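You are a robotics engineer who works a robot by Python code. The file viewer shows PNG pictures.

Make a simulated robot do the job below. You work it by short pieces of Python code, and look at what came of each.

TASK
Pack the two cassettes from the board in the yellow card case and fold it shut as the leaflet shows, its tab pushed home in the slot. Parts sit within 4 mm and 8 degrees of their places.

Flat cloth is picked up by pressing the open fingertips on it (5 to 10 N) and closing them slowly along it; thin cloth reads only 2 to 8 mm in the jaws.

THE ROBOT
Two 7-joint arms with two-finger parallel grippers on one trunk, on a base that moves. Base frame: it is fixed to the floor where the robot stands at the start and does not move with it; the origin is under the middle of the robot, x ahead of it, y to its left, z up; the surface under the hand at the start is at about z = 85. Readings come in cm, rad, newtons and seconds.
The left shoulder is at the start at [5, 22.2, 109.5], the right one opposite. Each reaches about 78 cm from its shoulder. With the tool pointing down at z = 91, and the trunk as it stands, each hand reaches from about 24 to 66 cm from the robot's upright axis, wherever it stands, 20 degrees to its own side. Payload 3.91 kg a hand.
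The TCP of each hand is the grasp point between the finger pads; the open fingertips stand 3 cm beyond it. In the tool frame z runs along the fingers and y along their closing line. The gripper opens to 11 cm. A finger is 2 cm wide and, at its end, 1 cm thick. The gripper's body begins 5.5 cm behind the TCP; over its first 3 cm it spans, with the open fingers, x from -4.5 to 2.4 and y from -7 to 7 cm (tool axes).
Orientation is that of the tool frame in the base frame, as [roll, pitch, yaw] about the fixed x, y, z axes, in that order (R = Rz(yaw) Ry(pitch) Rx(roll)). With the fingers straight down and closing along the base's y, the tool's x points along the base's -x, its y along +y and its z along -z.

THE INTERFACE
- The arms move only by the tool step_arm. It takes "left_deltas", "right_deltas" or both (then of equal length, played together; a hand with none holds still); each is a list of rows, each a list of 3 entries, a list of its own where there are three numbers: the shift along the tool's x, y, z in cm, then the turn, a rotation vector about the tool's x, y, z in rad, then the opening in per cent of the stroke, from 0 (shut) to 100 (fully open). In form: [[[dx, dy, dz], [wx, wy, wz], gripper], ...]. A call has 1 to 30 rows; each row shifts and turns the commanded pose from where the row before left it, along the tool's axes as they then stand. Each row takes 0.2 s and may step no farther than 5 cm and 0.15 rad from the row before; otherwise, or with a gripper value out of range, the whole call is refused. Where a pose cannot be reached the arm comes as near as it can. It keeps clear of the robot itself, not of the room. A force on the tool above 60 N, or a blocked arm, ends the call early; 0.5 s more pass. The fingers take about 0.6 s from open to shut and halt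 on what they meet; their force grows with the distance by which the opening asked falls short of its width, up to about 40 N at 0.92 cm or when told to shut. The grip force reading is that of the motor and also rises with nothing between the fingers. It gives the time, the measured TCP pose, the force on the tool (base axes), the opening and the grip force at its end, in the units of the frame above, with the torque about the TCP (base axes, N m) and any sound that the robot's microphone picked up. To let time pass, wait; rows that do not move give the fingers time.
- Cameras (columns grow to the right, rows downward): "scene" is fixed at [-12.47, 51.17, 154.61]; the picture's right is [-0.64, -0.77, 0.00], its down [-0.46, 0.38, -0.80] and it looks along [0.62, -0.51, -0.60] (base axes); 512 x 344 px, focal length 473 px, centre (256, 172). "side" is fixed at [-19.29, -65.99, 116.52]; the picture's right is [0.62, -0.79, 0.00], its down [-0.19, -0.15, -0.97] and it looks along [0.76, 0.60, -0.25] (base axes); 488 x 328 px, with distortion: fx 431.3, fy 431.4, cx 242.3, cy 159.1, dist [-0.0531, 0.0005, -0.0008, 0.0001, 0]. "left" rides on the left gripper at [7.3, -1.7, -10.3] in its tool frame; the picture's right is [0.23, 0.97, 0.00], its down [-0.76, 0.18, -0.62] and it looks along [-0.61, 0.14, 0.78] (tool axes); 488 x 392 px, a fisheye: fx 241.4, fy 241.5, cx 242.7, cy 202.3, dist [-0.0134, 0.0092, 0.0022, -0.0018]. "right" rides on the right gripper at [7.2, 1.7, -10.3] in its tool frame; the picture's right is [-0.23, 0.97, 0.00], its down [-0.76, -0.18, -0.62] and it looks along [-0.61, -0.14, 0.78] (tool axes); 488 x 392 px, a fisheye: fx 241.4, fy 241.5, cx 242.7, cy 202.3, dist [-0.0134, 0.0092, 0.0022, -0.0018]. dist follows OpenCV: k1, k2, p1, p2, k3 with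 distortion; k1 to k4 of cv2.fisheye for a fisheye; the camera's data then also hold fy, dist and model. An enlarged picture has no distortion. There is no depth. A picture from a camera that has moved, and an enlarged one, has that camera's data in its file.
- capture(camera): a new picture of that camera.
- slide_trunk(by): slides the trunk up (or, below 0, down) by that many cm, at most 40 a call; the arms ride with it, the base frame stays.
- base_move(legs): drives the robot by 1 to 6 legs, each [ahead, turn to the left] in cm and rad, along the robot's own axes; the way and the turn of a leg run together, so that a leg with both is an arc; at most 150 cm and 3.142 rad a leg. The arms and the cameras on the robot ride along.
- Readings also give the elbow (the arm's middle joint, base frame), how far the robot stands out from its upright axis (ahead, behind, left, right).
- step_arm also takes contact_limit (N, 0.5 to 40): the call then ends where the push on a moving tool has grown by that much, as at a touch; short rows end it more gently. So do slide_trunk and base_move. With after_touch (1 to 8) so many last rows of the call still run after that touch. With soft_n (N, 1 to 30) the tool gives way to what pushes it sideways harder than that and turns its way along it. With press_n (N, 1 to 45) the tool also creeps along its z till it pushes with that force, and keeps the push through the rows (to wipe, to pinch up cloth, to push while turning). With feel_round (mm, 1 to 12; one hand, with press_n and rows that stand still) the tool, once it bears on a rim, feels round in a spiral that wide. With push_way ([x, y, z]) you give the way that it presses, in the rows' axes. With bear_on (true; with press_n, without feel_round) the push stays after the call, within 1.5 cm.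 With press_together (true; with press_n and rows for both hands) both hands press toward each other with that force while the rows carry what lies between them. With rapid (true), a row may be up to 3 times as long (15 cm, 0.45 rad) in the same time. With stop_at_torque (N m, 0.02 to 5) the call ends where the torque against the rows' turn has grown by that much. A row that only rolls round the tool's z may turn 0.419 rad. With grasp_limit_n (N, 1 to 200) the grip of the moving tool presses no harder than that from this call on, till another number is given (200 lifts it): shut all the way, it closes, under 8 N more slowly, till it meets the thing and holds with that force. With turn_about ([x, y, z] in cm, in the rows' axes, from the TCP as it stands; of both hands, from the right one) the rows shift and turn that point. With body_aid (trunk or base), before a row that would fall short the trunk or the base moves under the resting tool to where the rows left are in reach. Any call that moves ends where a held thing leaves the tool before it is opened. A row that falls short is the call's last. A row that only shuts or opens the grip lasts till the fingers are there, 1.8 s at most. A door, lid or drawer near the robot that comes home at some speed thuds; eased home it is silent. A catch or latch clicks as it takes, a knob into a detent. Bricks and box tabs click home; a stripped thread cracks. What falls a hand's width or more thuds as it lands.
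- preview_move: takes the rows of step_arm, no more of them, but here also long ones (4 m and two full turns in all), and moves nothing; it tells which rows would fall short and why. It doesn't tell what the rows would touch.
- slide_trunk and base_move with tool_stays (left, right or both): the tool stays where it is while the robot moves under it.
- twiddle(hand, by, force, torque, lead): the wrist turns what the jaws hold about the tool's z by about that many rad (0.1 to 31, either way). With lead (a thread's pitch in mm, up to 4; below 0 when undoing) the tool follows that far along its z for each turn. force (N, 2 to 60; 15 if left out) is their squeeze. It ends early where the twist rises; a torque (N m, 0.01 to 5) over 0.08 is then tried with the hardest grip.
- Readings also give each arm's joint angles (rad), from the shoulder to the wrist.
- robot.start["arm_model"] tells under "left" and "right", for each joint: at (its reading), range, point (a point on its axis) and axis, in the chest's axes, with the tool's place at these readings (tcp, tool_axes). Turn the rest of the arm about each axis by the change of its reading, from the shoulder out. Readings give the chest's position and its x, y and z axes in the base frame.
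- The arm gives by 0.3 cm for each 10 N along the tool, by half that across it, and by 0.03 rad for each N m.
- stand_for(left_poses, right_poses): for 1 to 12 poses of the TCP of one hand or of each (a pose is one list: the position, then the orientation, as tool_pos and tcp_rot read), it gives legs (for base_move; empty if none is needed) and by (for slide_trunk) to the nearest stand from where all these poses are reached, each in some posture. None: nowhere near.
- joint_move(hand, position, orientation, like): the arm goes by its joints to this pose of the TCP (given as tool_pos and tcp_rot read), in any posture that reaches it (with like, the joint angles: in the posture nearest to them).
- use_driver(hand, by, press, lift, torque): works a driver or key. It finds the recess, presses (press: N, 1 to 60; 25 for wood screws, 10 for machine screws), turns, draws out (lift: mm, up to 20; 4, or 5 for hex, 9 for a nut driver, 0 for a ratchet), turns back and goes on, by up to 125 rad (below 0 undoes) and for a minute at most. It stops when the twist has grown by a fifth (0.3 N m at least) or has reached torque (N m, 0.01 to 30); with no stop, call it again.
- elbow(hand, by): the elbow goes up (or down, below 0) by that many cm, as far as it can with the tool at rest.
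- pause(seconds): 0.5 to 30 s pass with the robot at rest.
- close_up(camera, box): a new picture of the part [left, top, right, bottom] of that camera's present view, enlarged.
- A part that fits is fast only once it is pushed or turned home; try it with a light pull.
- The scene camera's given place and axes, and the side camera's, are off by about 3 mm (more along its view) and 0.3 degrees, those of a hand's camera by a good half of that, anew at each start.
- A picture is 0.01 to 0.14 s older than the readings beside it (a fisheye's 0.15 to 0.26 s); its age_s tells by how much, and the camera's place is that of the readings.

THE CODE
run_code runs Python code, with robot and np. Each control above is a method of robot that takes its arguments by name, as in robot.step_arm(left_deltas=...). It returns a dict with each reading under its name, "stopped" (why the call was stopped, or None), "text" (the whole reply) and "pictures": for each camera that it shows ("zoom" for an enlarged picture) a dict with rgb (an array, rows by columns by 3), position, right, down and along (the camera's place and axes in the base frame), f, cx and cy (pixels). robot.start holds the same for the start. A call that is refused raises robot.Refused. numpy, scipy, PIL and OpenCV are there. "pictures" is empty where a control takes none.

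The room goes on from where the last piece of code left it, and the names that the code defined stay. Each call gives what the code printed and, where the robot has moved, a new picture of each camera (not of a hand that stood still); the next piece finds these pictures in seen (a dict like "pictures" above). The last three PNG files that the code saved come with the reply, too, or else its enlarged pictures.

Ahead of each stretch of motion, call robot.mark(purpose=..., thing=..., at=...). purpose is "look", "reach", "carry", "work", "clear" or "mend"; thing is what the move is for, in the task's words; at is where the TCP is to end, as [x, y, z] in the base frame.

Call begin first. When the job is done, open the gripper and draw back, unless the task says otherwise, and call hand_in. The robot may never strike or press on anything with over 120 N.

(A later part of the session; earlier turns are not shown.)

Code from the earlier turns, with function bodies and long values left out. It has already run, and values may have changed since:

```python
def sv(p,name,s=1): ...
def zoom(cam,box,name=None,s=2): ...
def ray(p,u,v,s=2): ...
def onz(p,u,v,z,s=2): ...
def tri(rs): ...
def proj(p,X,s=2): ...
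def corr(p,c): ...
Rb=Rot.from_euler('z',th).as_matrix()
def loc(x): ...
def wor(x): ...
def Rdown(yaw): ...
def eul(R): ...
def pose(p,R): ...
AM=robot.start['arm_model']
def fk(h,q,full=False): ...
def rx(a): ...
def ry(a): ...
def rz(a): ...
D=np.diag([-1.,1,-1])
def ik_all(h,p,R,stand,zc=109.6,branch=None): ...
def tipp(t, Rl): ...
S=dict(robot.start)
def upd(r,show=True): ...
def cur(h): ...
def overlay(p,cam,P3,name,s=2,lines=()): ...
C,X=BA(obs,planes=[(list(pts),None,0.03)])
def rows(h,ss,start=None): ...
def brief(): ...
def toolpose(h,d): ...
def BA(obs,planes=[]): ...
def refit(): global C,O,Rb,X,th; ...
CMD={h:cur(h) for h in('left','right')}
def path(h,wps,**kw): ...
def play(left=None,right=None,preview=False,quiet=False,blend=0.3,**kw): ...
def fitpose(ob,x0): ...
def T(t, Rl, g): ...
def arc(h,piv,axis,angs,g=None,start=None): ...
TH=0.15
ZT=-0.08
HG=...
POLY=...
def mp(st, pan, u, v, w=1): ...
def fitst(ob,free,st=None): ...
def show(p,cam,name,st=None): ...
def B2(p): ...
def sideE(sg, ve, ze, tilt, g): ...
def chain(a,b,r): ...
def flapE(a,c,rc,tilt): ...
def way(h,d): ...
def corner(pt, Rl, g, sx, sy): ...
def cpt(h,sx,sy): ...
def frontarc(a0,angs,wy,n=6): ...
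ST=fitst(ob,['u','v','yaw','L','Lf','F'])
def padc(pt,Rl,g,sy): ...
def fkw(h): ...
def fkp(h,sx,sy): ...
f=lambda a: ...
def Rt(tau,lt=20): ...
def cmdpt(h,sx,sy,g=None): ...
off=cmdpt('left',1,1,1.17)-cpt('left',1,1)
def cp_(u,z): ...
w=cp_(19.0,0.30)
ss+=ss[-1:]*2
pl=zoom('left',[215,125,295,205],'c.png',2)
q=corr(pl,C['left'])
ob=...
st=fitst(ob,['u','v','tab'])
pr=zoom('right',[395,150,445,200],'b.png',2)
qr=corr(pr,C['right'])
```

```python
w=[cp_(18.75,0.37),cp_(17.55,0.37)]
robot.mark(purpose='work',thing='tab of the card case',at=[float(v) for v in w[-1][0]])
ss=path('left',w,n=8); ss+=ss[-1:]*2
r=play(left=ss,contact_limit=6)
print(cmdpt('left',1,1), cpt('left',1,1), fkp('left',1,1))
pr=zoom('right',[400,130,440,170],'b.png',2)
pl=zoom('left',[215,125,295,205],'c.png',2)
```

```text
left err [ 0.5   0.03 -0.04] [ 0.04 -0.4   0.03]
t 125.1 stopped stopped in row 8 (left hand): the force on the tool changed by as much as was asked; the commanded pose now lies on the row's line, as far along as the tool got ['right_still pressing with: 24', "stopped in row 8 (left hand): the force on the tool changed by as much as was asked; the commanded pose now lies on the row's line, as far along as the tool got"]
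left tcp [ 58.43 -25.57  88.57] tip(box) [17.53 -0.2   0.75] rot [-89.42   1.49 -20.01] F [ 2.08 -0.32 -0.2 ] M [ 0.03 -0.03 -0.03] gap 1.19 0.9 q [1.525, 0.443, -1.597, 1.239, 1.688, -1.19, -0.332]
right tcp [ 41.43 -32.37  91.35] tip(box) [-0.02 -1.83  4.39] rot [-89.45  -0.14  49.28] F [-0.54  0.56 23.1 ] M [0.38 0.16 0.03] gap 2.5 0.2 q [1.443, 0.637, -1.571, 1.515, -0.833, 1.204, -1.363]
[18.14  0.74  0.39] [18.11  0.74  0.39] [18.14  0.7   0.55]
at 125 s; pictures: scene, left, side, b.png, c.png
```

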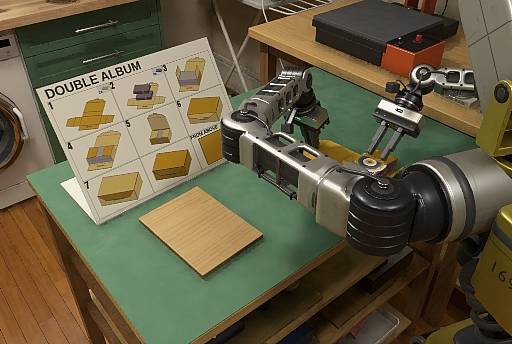

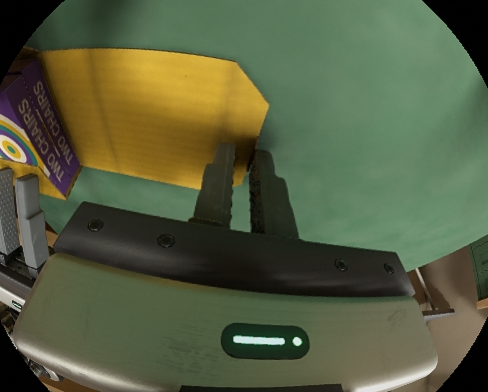

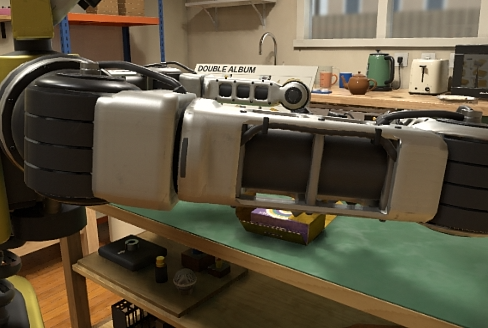

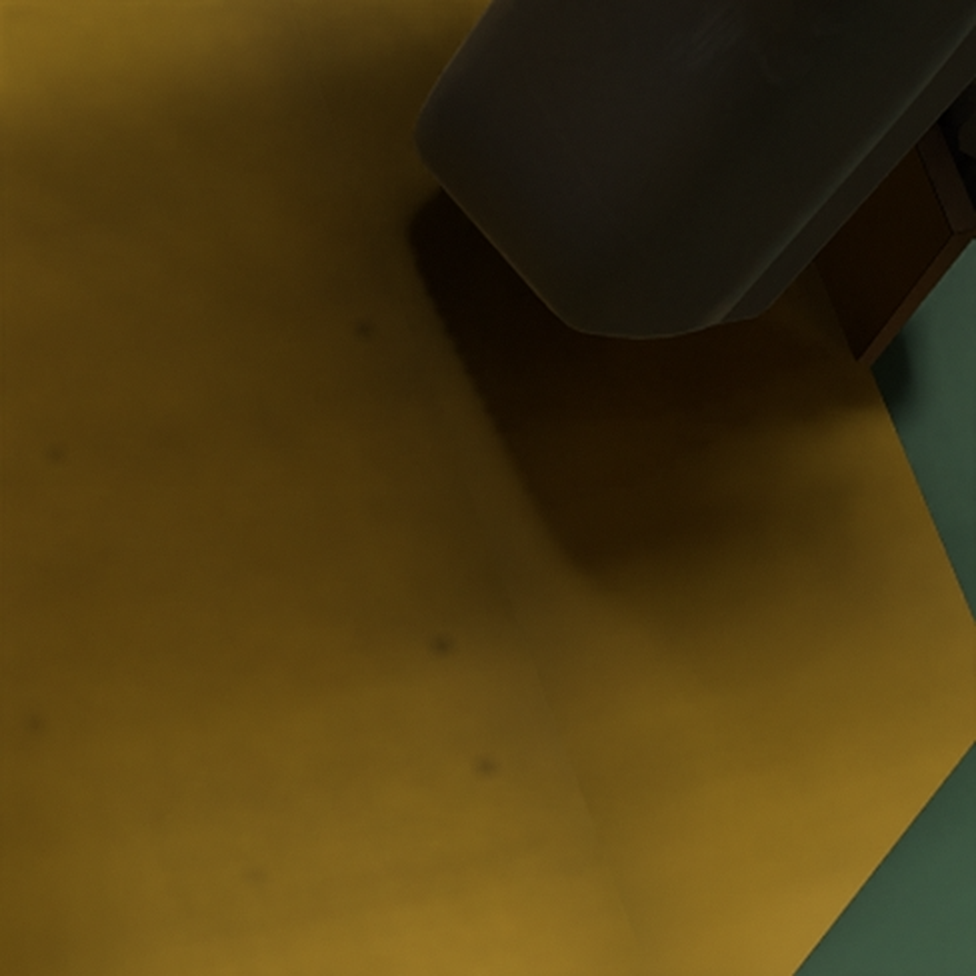

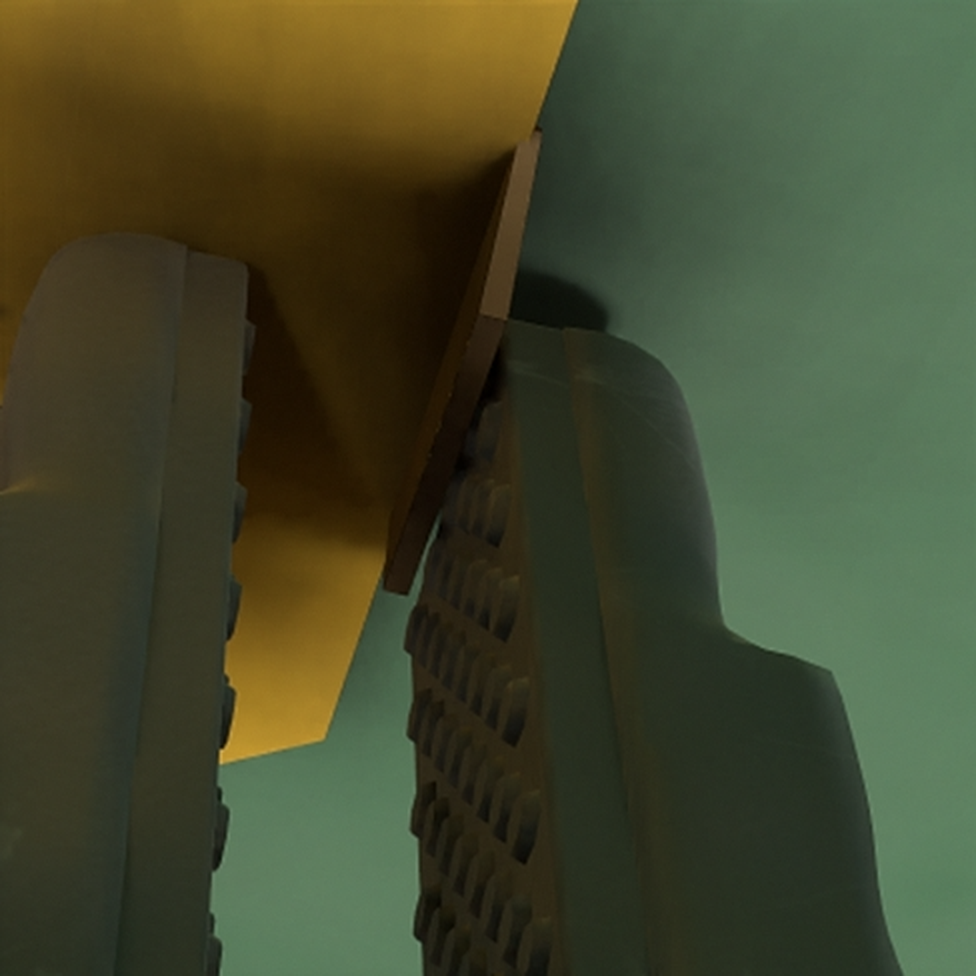

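```python
w=[cp_(17.7,0.37),cp_(17.4,0.32)]
robot.mark(purpose='work',thing='tab of the card case',at=[float(v) for v in w[-1][0]])
ss=path('left',w,n=6); ss+=ss[-1:]*2
r=play(left=ss,contact_limit=9)
print(cmdpt('left',1,1), cpt('left',1,1), fkp('left',1,1))
pr=zoom('right',[400,130,440,170],'b.png',2)
pl=zoom('left',[215,125,295,205],'c.png',2)
```

```text
left err [ 0.08 -0.05 -0.03] [ 0.06  0.41 -0.09]
t 126.8 stopped None ['right_still pressing with: 24']
left tcp [ 57.87 -25.71  88.53] tip(box) [16.91 -0.27  0.71] rot [-89.26   2.29 -19.91] F [ 0.54 -0.56  0.7 ] M [0.   0.01 0.  ] gap 1.16 0.0 q [1.524, 0.443, -1.597, 1.255, 1.689, -1.197, -0.312]
right tcp [ 41.43 -32.37  91.35] tip(box) [-0.02 -1.83  4.39] rot [-89.45  -0.14  49.28] F [ 0.42  0.16 23.4 ] M [ 0.41  0.16 -0.02] gap 2.5 0.2 q [1.443, 0.637, -1.571, 1.515, -0.833, 1.204, -1.363]
[17.49  0.7   0.37] [17.48  0.67  0.35] [17.47  0.68  0.47]
at 127 s; pictures: scene, left, side, b.png, c.png
```

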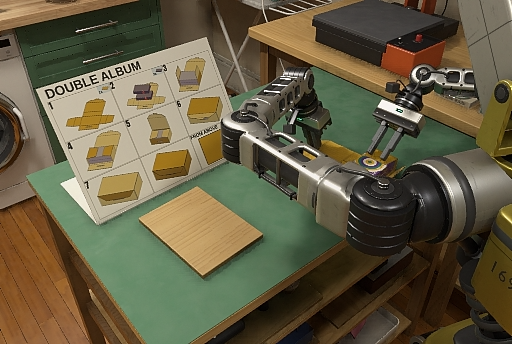

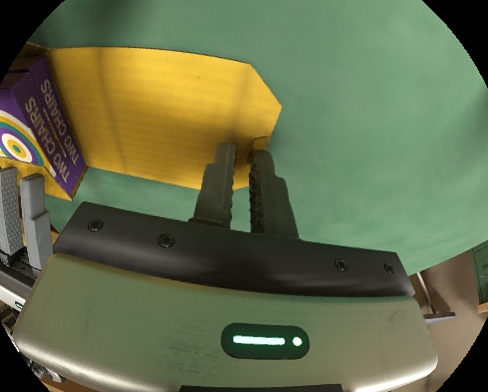

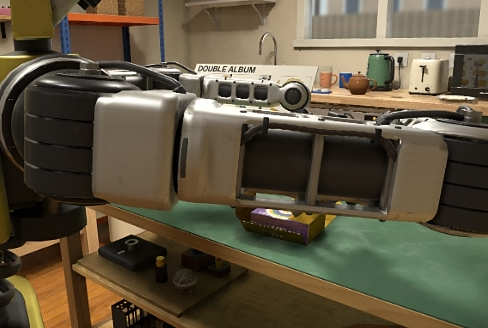

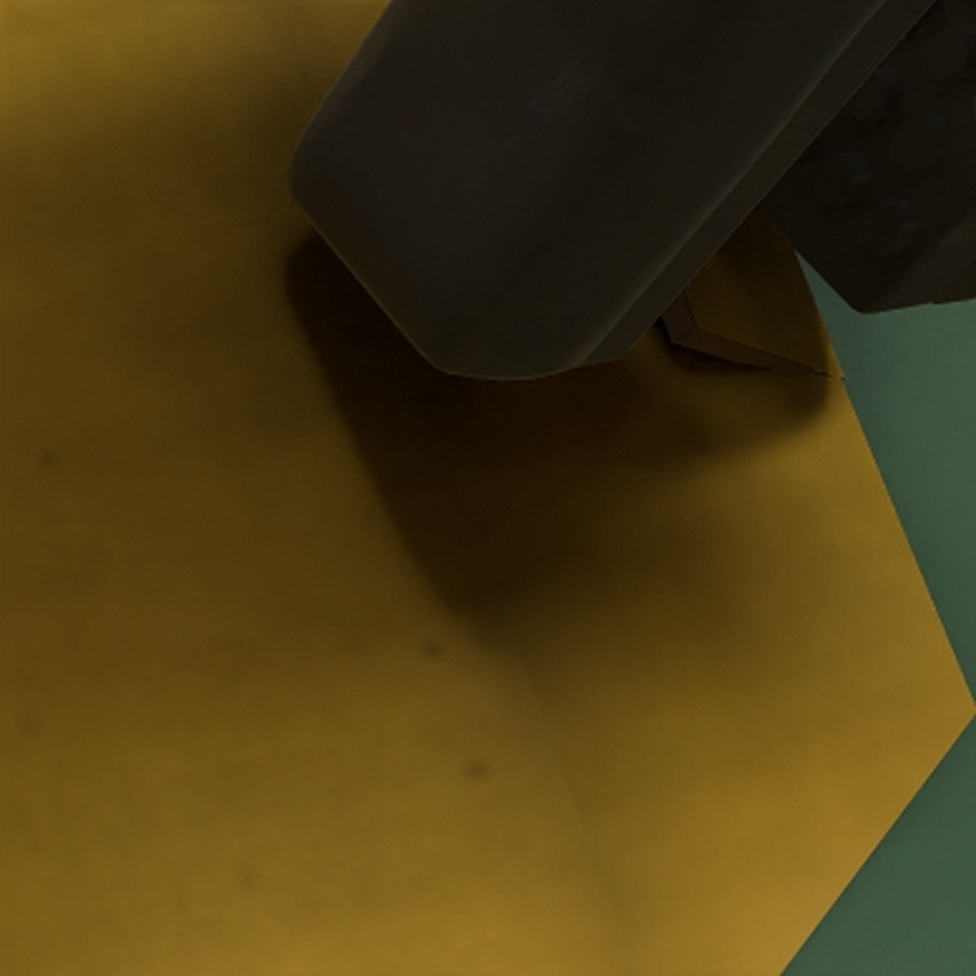

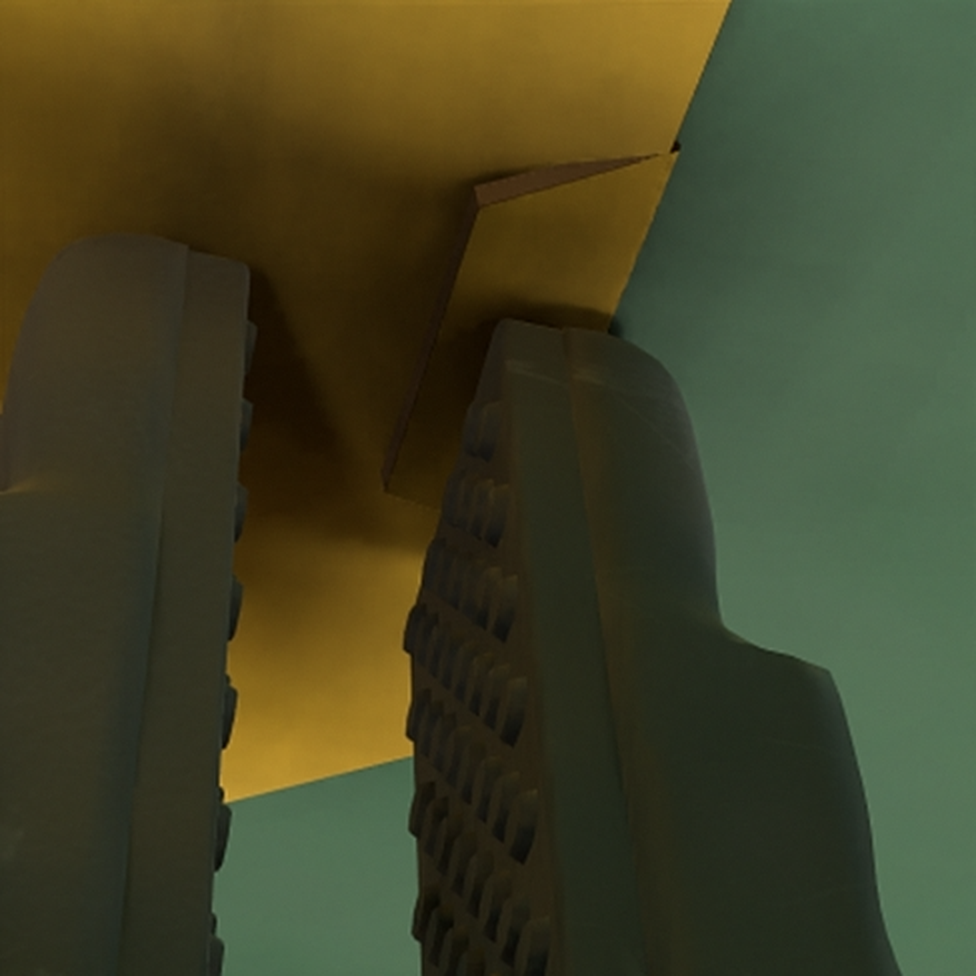

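```python
w=[cp_(17.9,0.48),cp_(18.55,0.30)]
robot.mark(purpose='work',thing='tab of the card case',at=[float(v) for v in w[-1][0]])
ss=path('left',w,n=5); ss+=ss[-1:]*2
r=play(left=ss)
print(cmdpt('left',1,1), cpt('left',1,1), fkp('left',1,1))
pr=zoom('right',[405,125,445,165],'b.png',2)
pl=zoom('left',[215,125,295,205],'c.png',2)
```

```text
left err [-0.03  0.04 -0.03] [ 0.06  0.41 -0.09]
t 128.3 stopped None ['right_still pressing with: 24']
left tcp [ 58.9  -25.51  88.51] tip(box) [17.96 -0.18  0.69] rot [-89.26   2.29 -19.91] F [-0.07 -1.6   0.4 ] M [ 0.02 -0.01  0.  ] gap 1.16 0.0 q [1.518, 0.429, -1.587, 1.199, 1.7, -1.208, -0.358]
right tcp [ 41.43 -32.38  91.35] tip(box) [-0.02 -1.84  4.39] rot [-89.45  -0.14  49.28] F [-0.05  0.51 23.4 ] M [ 0.38  0.14 -0.01] gap 2.5 0.0 q [1.443, 0.637, -1.571, 1.515, -0.833, 1.204, -1.363]
[18.61  0.72  0.35] [18.53  0.76  0.33] [18.49  0.7   0.42]
at 128 s; pictures: scene, left, side, b.png, c.png
```

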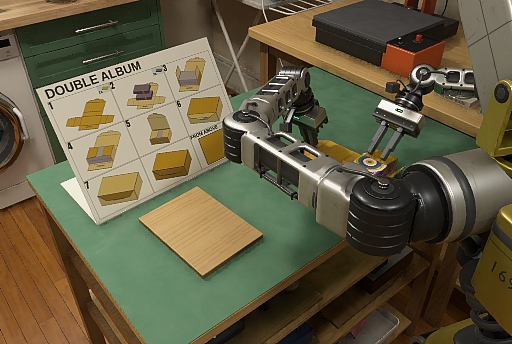

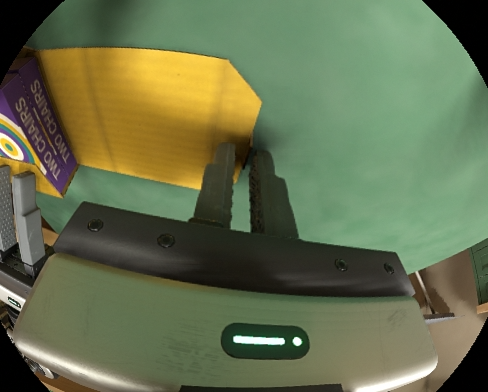

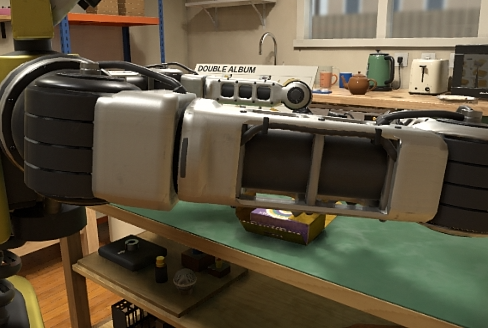

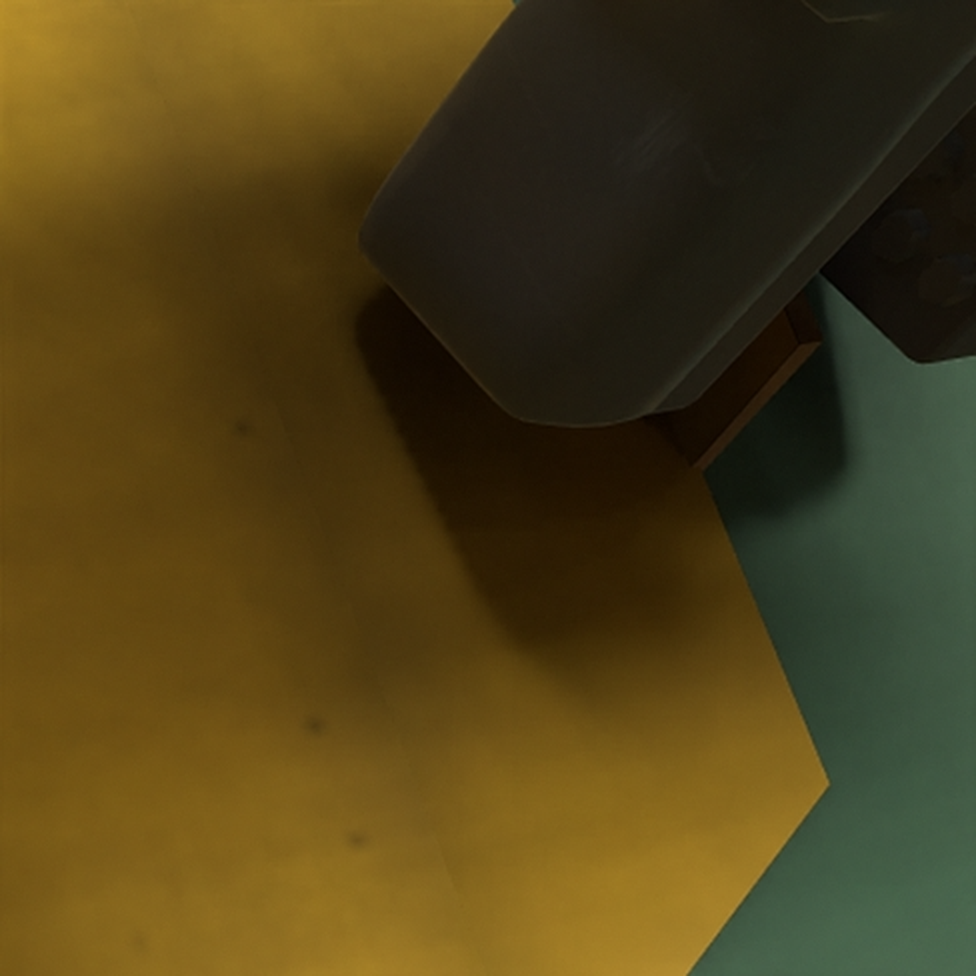

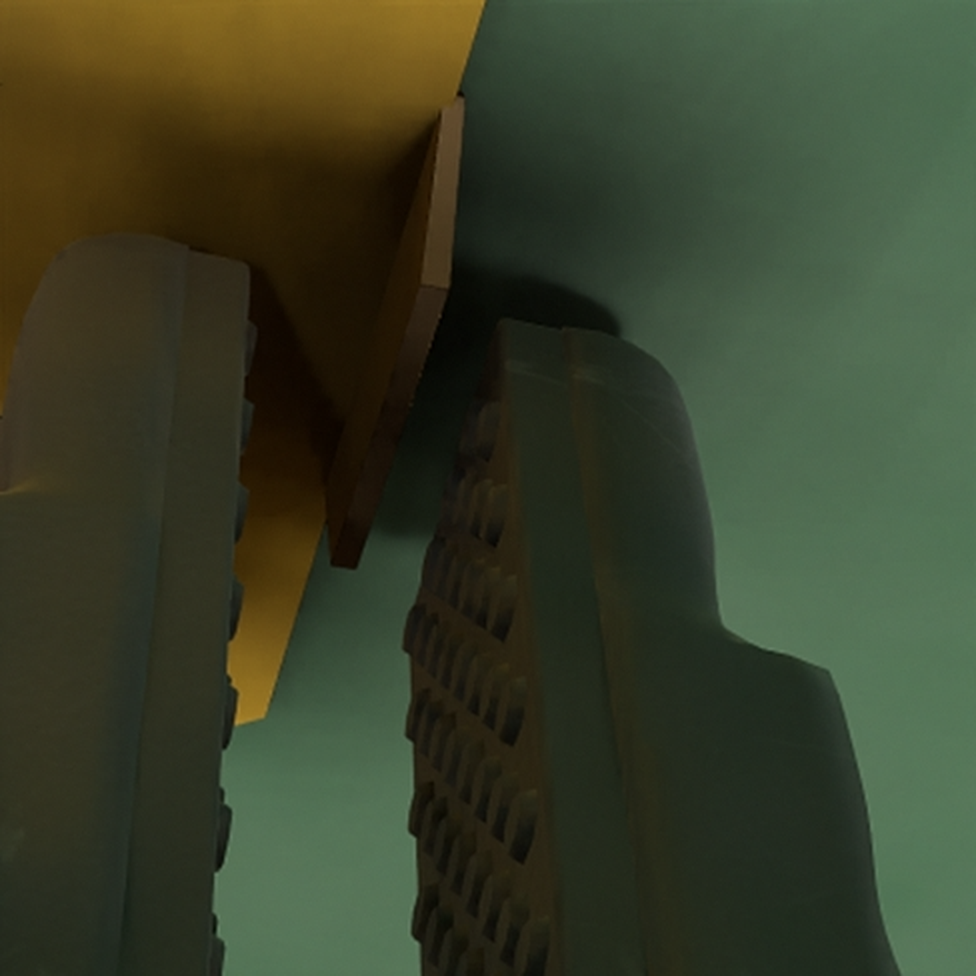

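```python
q=corr(pl,C['left']); qr=corr(pr,C['right'])
ob=[(q,('tab',19.1,1.07,1),(421,285)),(q,('tab',19.1,1.07,-1),(448,288)),(q,('tab',19.1,-1.07,1),(332,567)),(q,('tab',19.1,-1.07,-1),(357,569)),(q,('tab',18.2,1.5,-1),(464,97)),(q,('lip',18.2,-3.73,1),(265,717))]
obr=[(qr,('tab',19.1,-1.07,1),(800,345)),(qr,('tab',19.1,-1.07,-1),(821,343)),(qr,('tab',18.2,-1.5,-1),(709,470)),(qr,('lip',18.2,-3.73,1),(829,783))]
st=fitst(ob,['u','v','tab'])
st=fitst(obr,['u','v','tab'])
st=fitst(ob+obr,['u','v','tab','B'])
p=zoom('scene',[30,30,260,230],'a.png',2)
p=zoom('scene',[85,165,155,215],'b.png',2)
p=zoom('scene',[140,90,240,190],'c.png',2)
```

```text
{'u': -0.27, 'v': 0.28, 'tab': 83.97} res [  1.   1.   4.   3.  -3.  -4.  -1.  -2.   8.  -1. -11.   7.]
{'u': -0.08, 'v': 0.34, 'tab': 84.83} res [-3. -4.  1. -6. -2.  4.  4.  5.]
{'u': -0.22, 'v': 0.34, 'tab': 85.36, 'B': 0.39} res [  6.   8.   9.  11.   1.   4.   3.   7.  19.   7.  -4.  16. -18.  -7. -13.  -9. -14.   1.  -8.   4.]
at 128 s; pictures: a.png, b.png, c.png
```

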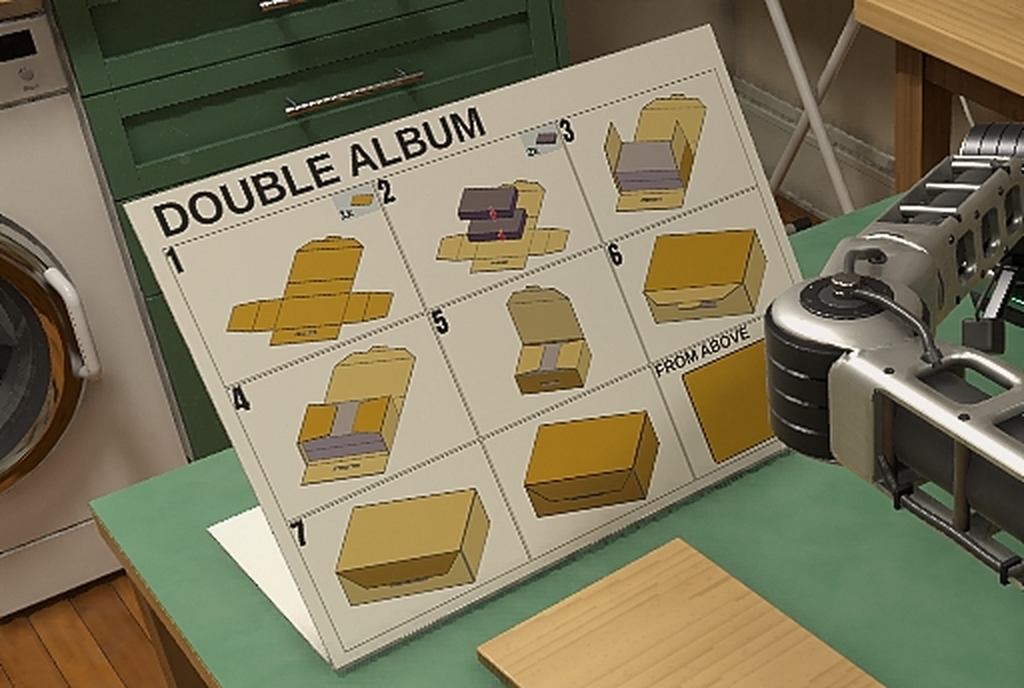

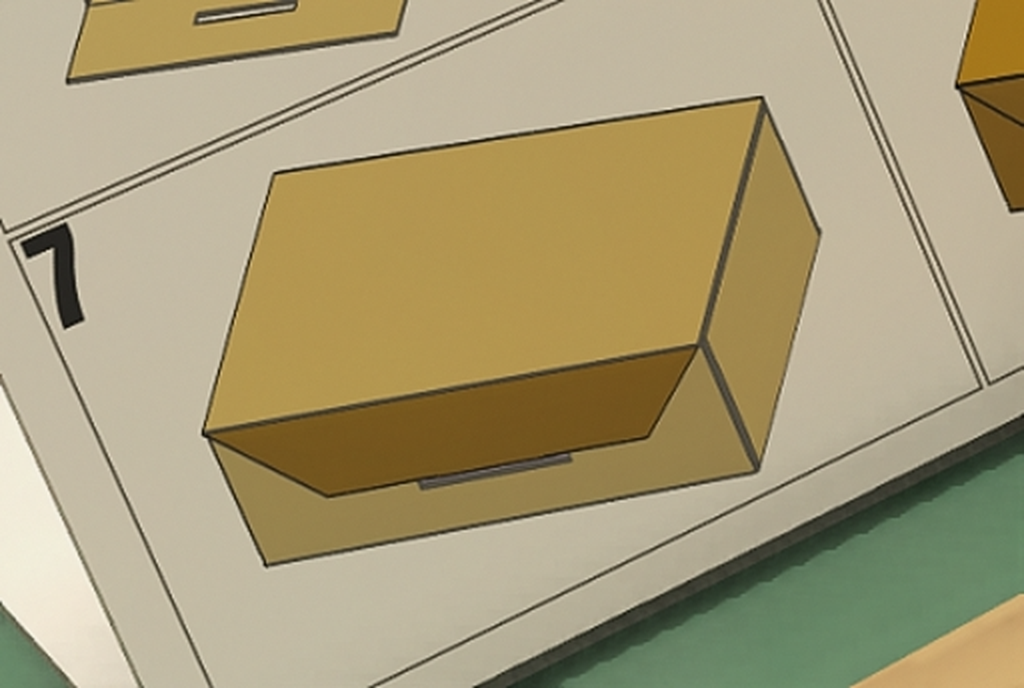

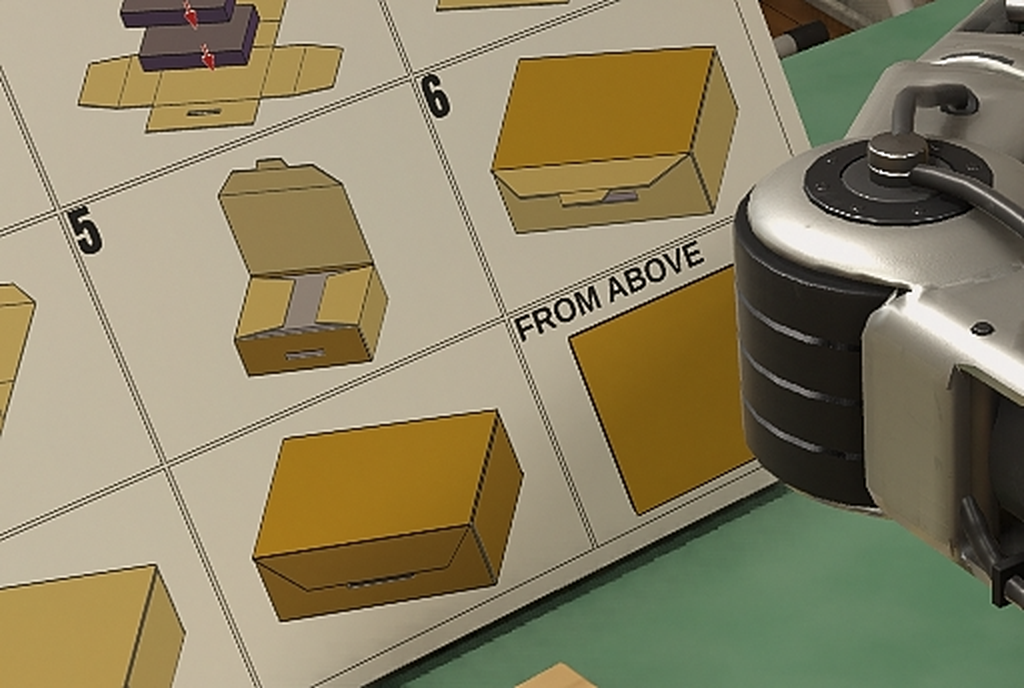

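```python
ST['tab']=85
print(S['text'])
print({k:(v if k not in('pictures','arm_model','text') else '..') for k,v in robot.start.items()})
print(AM['left']['range'],AM['right']['range'])
stand=(3.18,-13.21,np.degrees(-0.365))
def chk(h,w,zc=109.6):
    d,res=ik_all(h,w[0],w[1],stand,zc)
    return round(d,1),[a[0] for a in res]
for zc in(109.6,114,119):
    print('zc',zc)
    for t in(35,40,45):
        print(t,[chk('right',T(p,ry(-t)@D,5),zc) for p in([-1.6,0,4.4],[-8,0,1.8],[-4.8,0,1.6])])
    for p,tau,lt in(([18,0,0.7],2,20),([17,5,1],0,45),([10,5,1.5],15,45),([5,3,4],20,40),([4,1,4.5],20,25),([3.5,1,4.5],0,25)):
        print('L',p,tau,lt,chk('left',T(p,Rt(tau,lt),0),zc))
print((ry(-45)@D).round(2),Rt(20,25).round(2))
```

```text
time: 128.3
left_tool_pos: [58.9, -25.51, 88.51]
left_tcp_rot: [-3.097, 0.347, 1.692]
left_force: [0.1, -1.6, 0.4]
left_mean force: [-0.23, -0.04, 0.03]
left_moment: [0.02, -0.01, 0.0]
left_finger_gap: 1.16
left_finger_force: 0.0
left_joint angles: [1.518, 0.429, -1.587, 1.199, 1.7, -1.208, -0.358]
left_elbow: [45.15, 5.97, 107.99]
right_tool_pos: [41.43, -32.38, 91.35]
right_tcp_rot: [3.128, -0.86, 1.693]
right_force: [-0.1, 0.5, 23.4]
right_mean force: [-0.08, 0.48, 22.76]
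right_still pressing with: 24
right_moment: [0.36, 0.18, -0.01]
right_finger_gap: 2.5
right_finger_force: 0.0
right_joint angles: [1.443, 0.637, -1.571, 1.515, -0.833, 1.204, -1.363]
right_elbow: [17.25, -59.34, 106.31]
left joints allow a turn about the tool's z of: [2.618, -3.316]
trunk travel left (down, up): [-33.6, 14.7]
robot x, y, heading: [3.18, -13.21, -0.365]
stands out: [62.4, 29.3, 39.1, 44.5]
chest position: [2.64, -13.01, 109.35]
chest axes: [[0.9355, -0.3533, 0.0016], [0.3533, 0.9355, -0.0001], [-0.0014, 0.0007, 1.0]]
{'stopped': None, 'text': '..', 'time': 0.0, 'left_tool_pos': [33.78, 41.9, 110.7], 'left_tcp_rot': [-3.141, 0.0, 3.141], 'left_force': [0.9, -0.6, 0.2], 'left_moment': [-0.02, 0.0, 0.01], 'left_finger_gap': 11.0, 'left_finger_force': 0.1, 'left_joint angles': [0.077, 2.124, 0.162, 1.763, 2.162, -1.679, 0.25], 'left_elbow': [5.95, 47.5, 125.47], 'right_tool_pos': [35.76, -18.77, 115.92], 'right_tcp_rot': [-3.14, 0.001, -3.141], 'right_force': [0.9, -0.3, 0.5], 'right_moment': [0.02, 0.02, -0.04], 'right_finger_gap': 10.99, 'right_finger_force': 0.0, 'right_joint angles': [2.122, 0.775, -1.389, 1.78, -1.021, 2.011, -1.974], 'right_elbow': [24.09, -41.63, 121.98], 'trunk travel left (down, up)': [-33.7, 14.5], 'robot x, y, heading': [-0.5, 0.1, -0.002], 'stands out': [40.2, 29.3, 54.2, 48.2], 'chest position': [-0.01, 0.08, 109.62], 'chest axes': [[1.0, 0.0, 0.0], [0.0, 1.0, 0.0], [0.0, 0.0, 1.0]], 'pictures': '..', 'arm_model': '..'}
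[[-1.15192, 2.96706], [-0.40143, 2.56563], [-2.56563, 2.56563], [0.03491, 2.51327], [-2.86234, 2.86234], [-2.00713, 2.00713], [-3.00197, 3.00197]] [[-1.15192, 2.96706], [-0.40143, 2.56563], [-2.56563, 2.56563], [0.03491, 2.51327], [-2.86234, 2.86234], [-2.00713, 2.00713], [-3.00197, 3.00197]]
zc 109.6
35 [(np.float64(27.7), [-50, -40, -30, -20, -10, 0, 10, 20, 30, 40, 50, 60, 70]), (np.float64(21.8), []), (np.float64(24.9), [-50, -40, -30, -20, -10, 0, 10, 20, 30, 40, 50, 60, 70])]
40 [(np.float64(26.3), [-50, -40, -30, -20, -10, 0, 10, 20, 30, 40, 50, 60, 70]), (np.float64(20.6), []), (np.float64(23.7), [-50, -40, -30, -20, -10, 0, 10, 20, 30, 40, 50, 60])]
45 [(np.float64(25.1), [-40, -30, -20, -10, 0, 10, 20, 30, 40, 50, 60, 70]), (np.float64(19.7), []), (np.float64(22.8), [-30, -20, -10, 0, 10, 20, 30, 40, 50, 60])]
L [18, 0, 0.7] 2 20 (np.float64(49.7), [-90, -80, -70, -60, -50, -40, -30, -20, -10, 0, 10, 20, 30, 40, 50])
L [17, 5, 1] 0 45 (np.float64(42.4), [-90, -80, -70, -60, -50, -40, -30, -20, -10, 0, 10, 20, 30])
L [10, 5, 1.5] 15 45 (np.float64(39.7), [-90, -80, -70, -60, -50, -40, -30, -20, -10, 0, 10, 20, 30])
L [5, 3, 4] 20 40 (np.float64(37.9), [-80, -70, -60, -50, -40, -30, -20, -10, 0, 10, 20, 30])
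L [4, 1, 4.5] 20 25 (np.float64(41.6), [-60, -50, -40, -30, -20, -10, 0, 10, 20, 30, 40])
L [3.5, 1, 4.5] 0 25 (np.float64(36.2), [-60, -50, -40, -30, -20, -10, 0, 10, 20, 30, 40, 50])
zc 114
35 [(np.float64(28.4), [-50, -40, -30, -20, -10, 0, 10, 20, 30, 40, 50, 60]), (np.float64(23.2), [-40, -30, -20, -10, 0, 10, 20, 30, 40, 50, 60]), (np.float64(26.2), [-50, -40, -30, -20, -10, 0, 10, 20, 30, 40, 50, 60])]
40 [(np.float64(27.2), [-40, -30, -20, -10, 0, 10, 20, 30, 40, 50, 60]), (np.float64(22.3), []), (np.float64(25.2), [-30, -20, -10, 0, 10, 20, 30, 40, 50])]
45 [(np.float64(26.3), [-30, -20, -10, 0, 10, 20, 30, 40, 50, 60]), (np.float64(21.7), []), (np.float64(24.6), [10, 20, 30, 40])]
L [18, 0, 0.7] 2 20 (np.float64(50.1), [-90, -80, -70, -60, -50, -40, -30, -20, -10, 0, 10, 20, 30, 40, 50])
L [17, 5, 1] 0 45 (np.float64(43.5), [-90, -80, -70, -60, -50, -40, -30, -20, -10, 0, 10, 20, 30])
L [10, 5, 1.5] 15 45 (np.float64(40.9), [-90, -80, -70, -60, -50, -40, -30, -20, -10, 0, 10, 20, 30])
L [5, 3, 4] 20 40 (np.float64(38.7), [-90, -80, -70, -60, -50, -40, -30, -20, -10, 0, 10, 20, 30])
L [4, 1, 4.5] 20 25 (np.float64(42.0), [-70, -60, -50, -40, -30, -20, -10, 0, 10, 20, 30, 40])
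L [3.5, 1, 4.5] 0 25 (np.float64(36.5), [-70, -60, -50, -40, -30, -20, -10, 0, 10, 20, 30, 40, 50])
zc 119
35 [(np.float64(29.9), [-40, -30, -20, -10, 0, 10, 20, 30, 40, 50]), (np.float64(25.6), [-20, -10, 0, 10, 20, 30, 40]), (np.float64(28.3), [-30, -20, -10, 0, 10, 20, 30, 40, 50])]
40 [(np.float64(29.0), [-30, -20, -10, 0, 10, 20, 30, 40, 50]), (np.float64(25.0), []), (np.float64(27.7), [20, 30])]
45 [(np.float64(28.4), [20, 30]), (np.float64(24.8), []), (np.float64(27.3), [])]
L [18, 0, 0.7] 2 20 (np.float64(51.1), [-90, -80, -70, -60, -50, -40, -30, -20, -10, 0, 10, 20, 30, 40, 50])
L [17, 5, 1] 0 45 (np.float64(45.1), [-90, -80, -70, -60, -50, -40, -30, -20, -10, 0, 10, 20, 30])
L [10, 5, 1.5] 15 45 (np.float64(42.6), [-90, -80, -70, -60, -50, -40, -30, -20, -10, 0, 10, 20, 30])
L [5, 3, 4] 20 40 (np.float64(40.2), [-90, -80, -70, -60, -50, -40, -30, -20, -10, 0, 10, 20, 30])
L [4, 1, 4.5] 20 25 (np.float64(43.0), [-80, -70, -60, -50, -40, -30, -20, -10, 0, 10, 20, 30, 40])
L [3.5, 1, 4.5] 0 25 (np.float64(37.5), [-90, -80, -70, -60, -50, -40, -30, -20, -10, 0, 10, 20, 30, 40, 50])
[[-0.71  0.    0.71]
 [ 0.    1.    0.  ]
 [-0.71  0.   -0.71]] [[-0.14  0.94 -0.31]
 [ 0.91  0.   -0.42]
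 [-0.4  -0.34 -0.85]]
at 128 s; pictures: none, as the robot has not moved
```

```python
pr=zoom('right',[150,60,350,230],'b.png',2); qr=corr(pr,C['right'])
st=dict(ST); st.update(u=-0.1,v=0.15,yaw=0.5,Rf=92)
show(pr,'right','a.png',st)
pl=zoom('left',[0,0,140,220],'c.png',2)
```

```text
at 128 s; pictures: b.png, a.png, c.png
```

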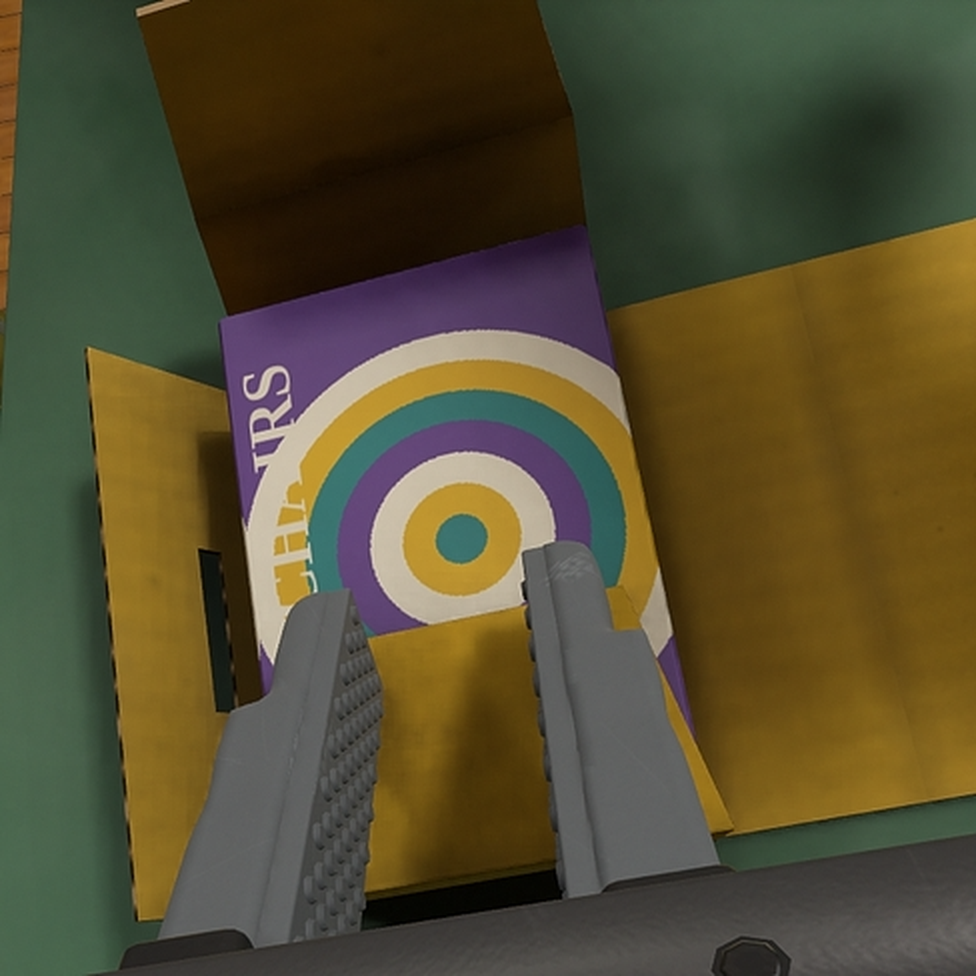

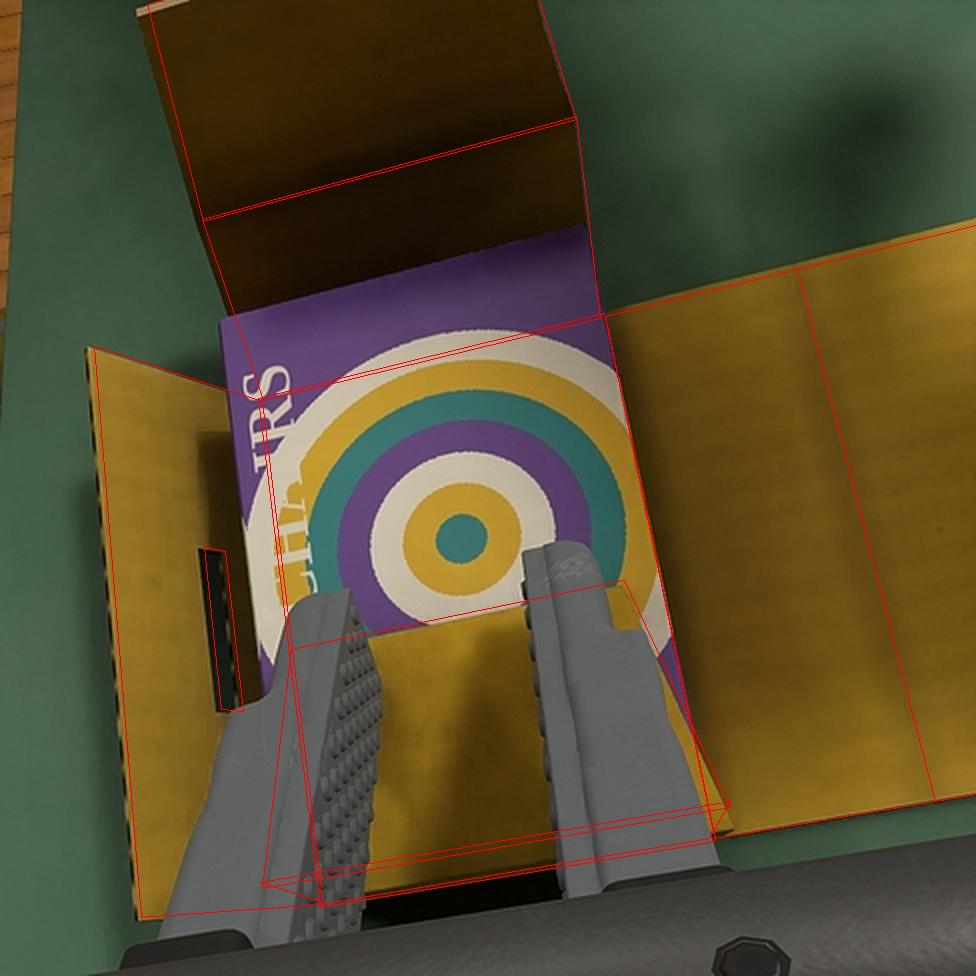

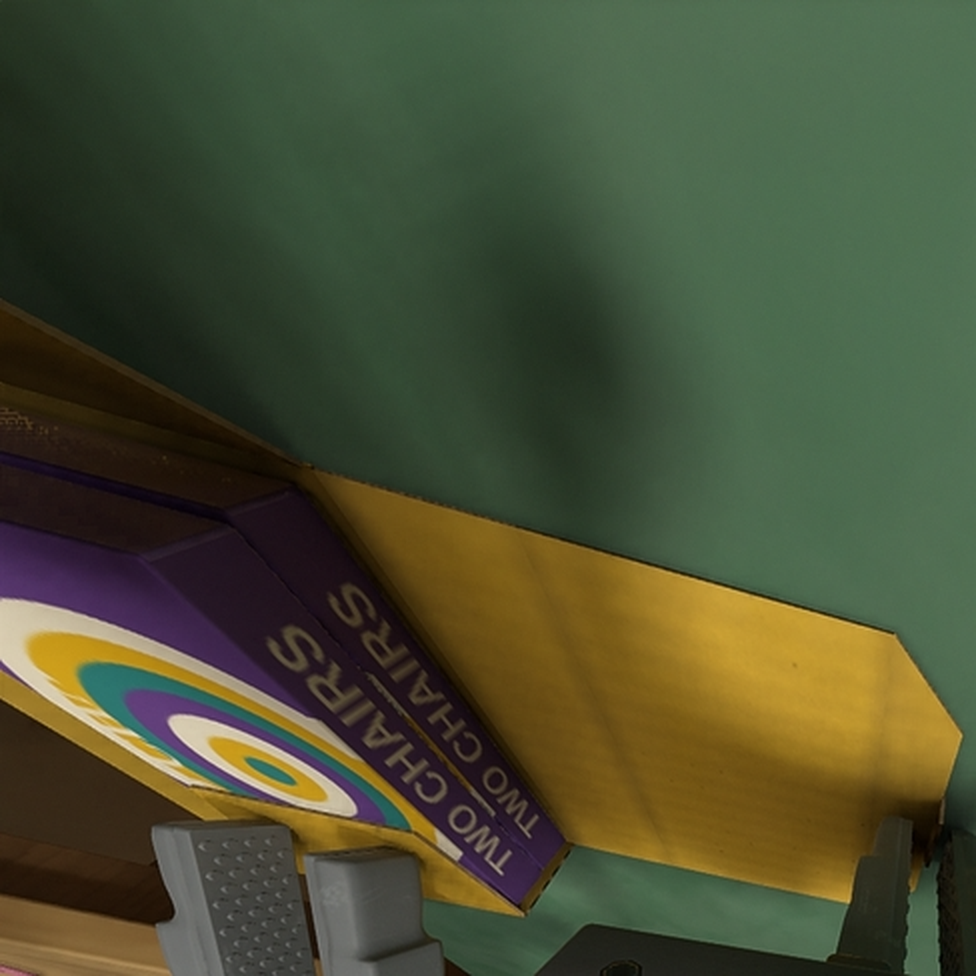

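```python
ST.update(u=-0.14,v=0.15,yaw=0.5,R=90,Rf=93)
def fing(u,v,zl,Rl,g,sy=-1):
    c=np.array([u,v,zl+abs(Rl[2,0])+0.5*abs(Rl[2,1])])
    return T(c-Rl@[0,sy*(g/2+0.5),0],Rl,g)
def Rr(t,f,psi): return rx(t)@ry(-f)@rz(psi)@D
CMD['right']=cur('right')
piv=[fing(-1.76,-1.84,3.80,Rr(47,0,-82),3.0),
     fing(-1.75,-1.85,3.72,Rr(38,4,-55),6.0),
     fing(-1.70,-1.95,3.70,Rr(29,16,-27),9.5),
     fing(-1.60,-2.10,3.70,Rr(20,32,-2),11)]
for w in piv:
    p,R,g=w
    print([loc(p+R@[sx,-(g/2+k),3]).round(2).tolist() for sx in(-1,1) for k in(0,1)],'| other',loc(p+R@[1,g/2,3]),loc(p+R@[-1,g/2,3]),chk('right',w))
ssP=path('right',piv,wmax=0.12,vmax=1.2)
print(len(ssP)); play(right=ssP,preview=True)
```

```text
[[-1.13, -2.47, 3.9], [-2.12, -2.56, 3.8], [-1.4, -1.12, 5.35], [-2.39, -1.21, 5.25]] | other [ 1.57 -0.83  5.66] [ 1.85 -2.18  4.21] (np.float64(44.7), [-60, -50, -40, -30, -20, -10, 0, 10, 20, 30, 40, 50])
[[-0.77, -2.31, 4.12], [-1.59, -2.73, 3.72], [-1.91, -0.97, 5.06], [-2.73, -1.39, 4.67]] | other [2.99 1.53 7.45] [4.13 0.19 6.51] (np.float64(42.7), [-60, -50, -40, -30, -20, -10, 0, 10, 20, 30, 40, 50])
[[-0.63, -2.11, 4.24], [-1.06, -2.83, 3.7], [-2.34, -1.07, 4.25], [-2.77, -1.79, 3.71]] | other [1.81 5.75 9.4 ] [3.52 4.72 9.38] (np.float64(36.6), [-60, -50, -40, -30, -20, -10, 0, 10, 20, 30, 40, 50])
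[[-0.74, -1.85, 5.03], [-0.77, -2.78, 4.67], [-2.43, -1.42, 4.06], [-2.46, -2.35, 3.7]] | other [-2.11  8.84  8.01] [-0.41  8.41  8.98] (np.float64(28.6), [-70, -60, -50, -40, -30, -20, -10, 0, 10, 20, 30, 40, 50, 60])
17
every row is in reach
at 128 s; pictures: scene, side
```

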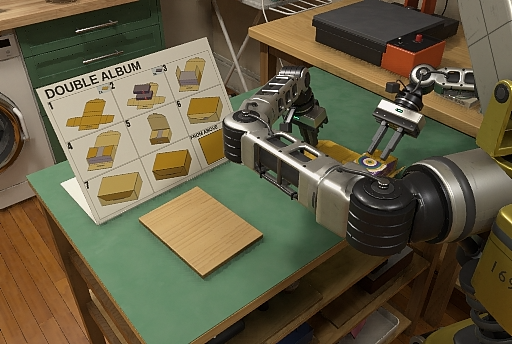

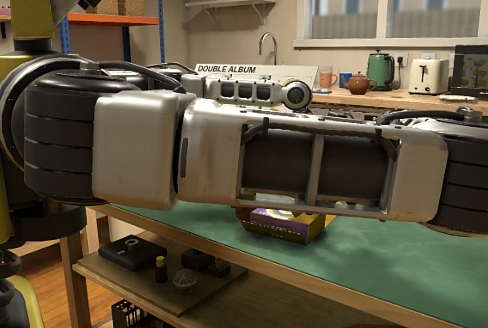

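```python
def fcor(pt,Rl,g,sx): return T(np.array(pt)-Rl@[sx,-(g/2+1),0],Rl,g)   # right-most finger's outer tip corner
p,R=cur('right'); c0=loc(p+R@[-1,-2.25,3]); print(c0)
s=np.cumsum([0.4,0.8]+[1]*11+[0.8]); s/=s[-1]
ssP=[fcor([c0[0]+(-0.55-c0[0])*a,c0[1]-0.05*a,np.interp(a,[0,0.15,0.4,1],[3.8,3.8,3.72,3.7])],Rr(np.interp(a,[0,1],[49,23]),0,-89.5*(1-a)),float(np.interp(a,[0.1,0.95],[2.5,11])),-1) for a in s]
ssP+=[fcor([-2.55,c0[1]-0.05,3.7],Rr(t,f,0.5),11,1) for t,f in((22.5,5),(22,12),(21,19),(20,26),(18.5,31),(18,33))]
for p,R,g in ssP[-9:]: print(loc(p+R@[1,g/2,3]),loc(p+R@[-1,g/2,3]),g)
assert play(right=ssP,preview=True)
w=(*CMD['left'],0.0); w=(w[0]+Rb@[-0.02,0,-0.08],w[1],0.0)
robot.mark(purpose='reach',thing='tab of the card case',at=[float(v) for v in w[0]])
r=play(left=[w,w],grasp_limit_n=15)
robot.mark(purpose='work',thing='side flaps of the card case',at=[float(v) for v in ssP[-1][0]])
r=play(right=ssP[:2])
p,R=cur('right'); print(loc(p+R@[-1,-(S['right_finger_gap']/2+1),3]))
pl=zoom('left',[215,125,295,205],'c.png',2)
```

```text
[-2.26 -2.51  3.62]
[-0.35  7.54  8.76] [1.6  7.16 8.57] 10.115384615384615
[-1.51  8.38  8.71] [0.49 8.2  8.63] 10.884615384615385
[-2.55  8.49  8.39] [-0.55  8.49  8.39] 11.0
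[-2.65  8.53  8.28] [-0.66  8.48  8.45] 11
[-2.65  8.58  8.17] [-0.7   8.44  8.57] 11
[-2.65  8.66  7.97] [-0.76  8.44  8.58] 11
[-2.64  8.74  7.76] [-0.85  8.45  8.59] 11
[-2.64  8.84  7.46] [-0.93  8.53  8.44] 11
[-2.64  8.87  7.35] [-0.96  8.55  8.4 ] 11
every row is in reach
left err [0.01 0.04 0.04] [ 0.03 -0.09  0.13]
t 129.3 stopped None ['right_still pressing with: 24']
left tcp [ 58.91 -25.5   88.49] tip(box) [17.99 -0.18  0.67] rot [-89.21   1.87 -19.97] F [ 1.68 -0.28 -0.3 ] M [-0.12 -0.08  0.06] gap 0.1 9.4 q [1.517, 0.433, -1.588, 1.206, 1.691, -1.199, -0.351]
right tcp [ 41.44 -32.38  91.34] tip(box) [-0.01 -1.84  4.38] rot [-89.45  -0.14  49.28] F [-0.4   0.04 23.2 ] M [0.39 0.12 0.02] gap 2.5 0.1 q [1.443, 0.637, -1.571, 1.515, -0.833, 1.204, -1.363]
right err [-0.02 -0.04 -0.4 ] [-0.67  0.37 -0.11]
t 130.1 stopped None []
left tcp [ 58.92 -25.5   88.49] tip(box) [18.   -0.18  0.67] rot [-89.21   1.87 -19.97] F [ 3.58  1.52 -0.1 ] M [-0.04 -0.14  0.03] gap 0.1 9.1 q [1.517, 0.433, -1.588, 1.206, 1.693, -1.201, -0.353]
right tcp [ 41.37 -32.08  91.43] tip(box) [-0.07 -1.66  4.35] rot [-81.63   0.23  45.97] F [-1.62 -1.03 20.7 ] M [0.19 0.37 0.02] gap 2.5 0.0 q [1.461, 0.625, -1.564, 1.539, -0.892, 1.215, -1.438]
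[-2.15 -2.58  3.4 ]
at 130 s; pictures: scene, right, left, side, c.png
```

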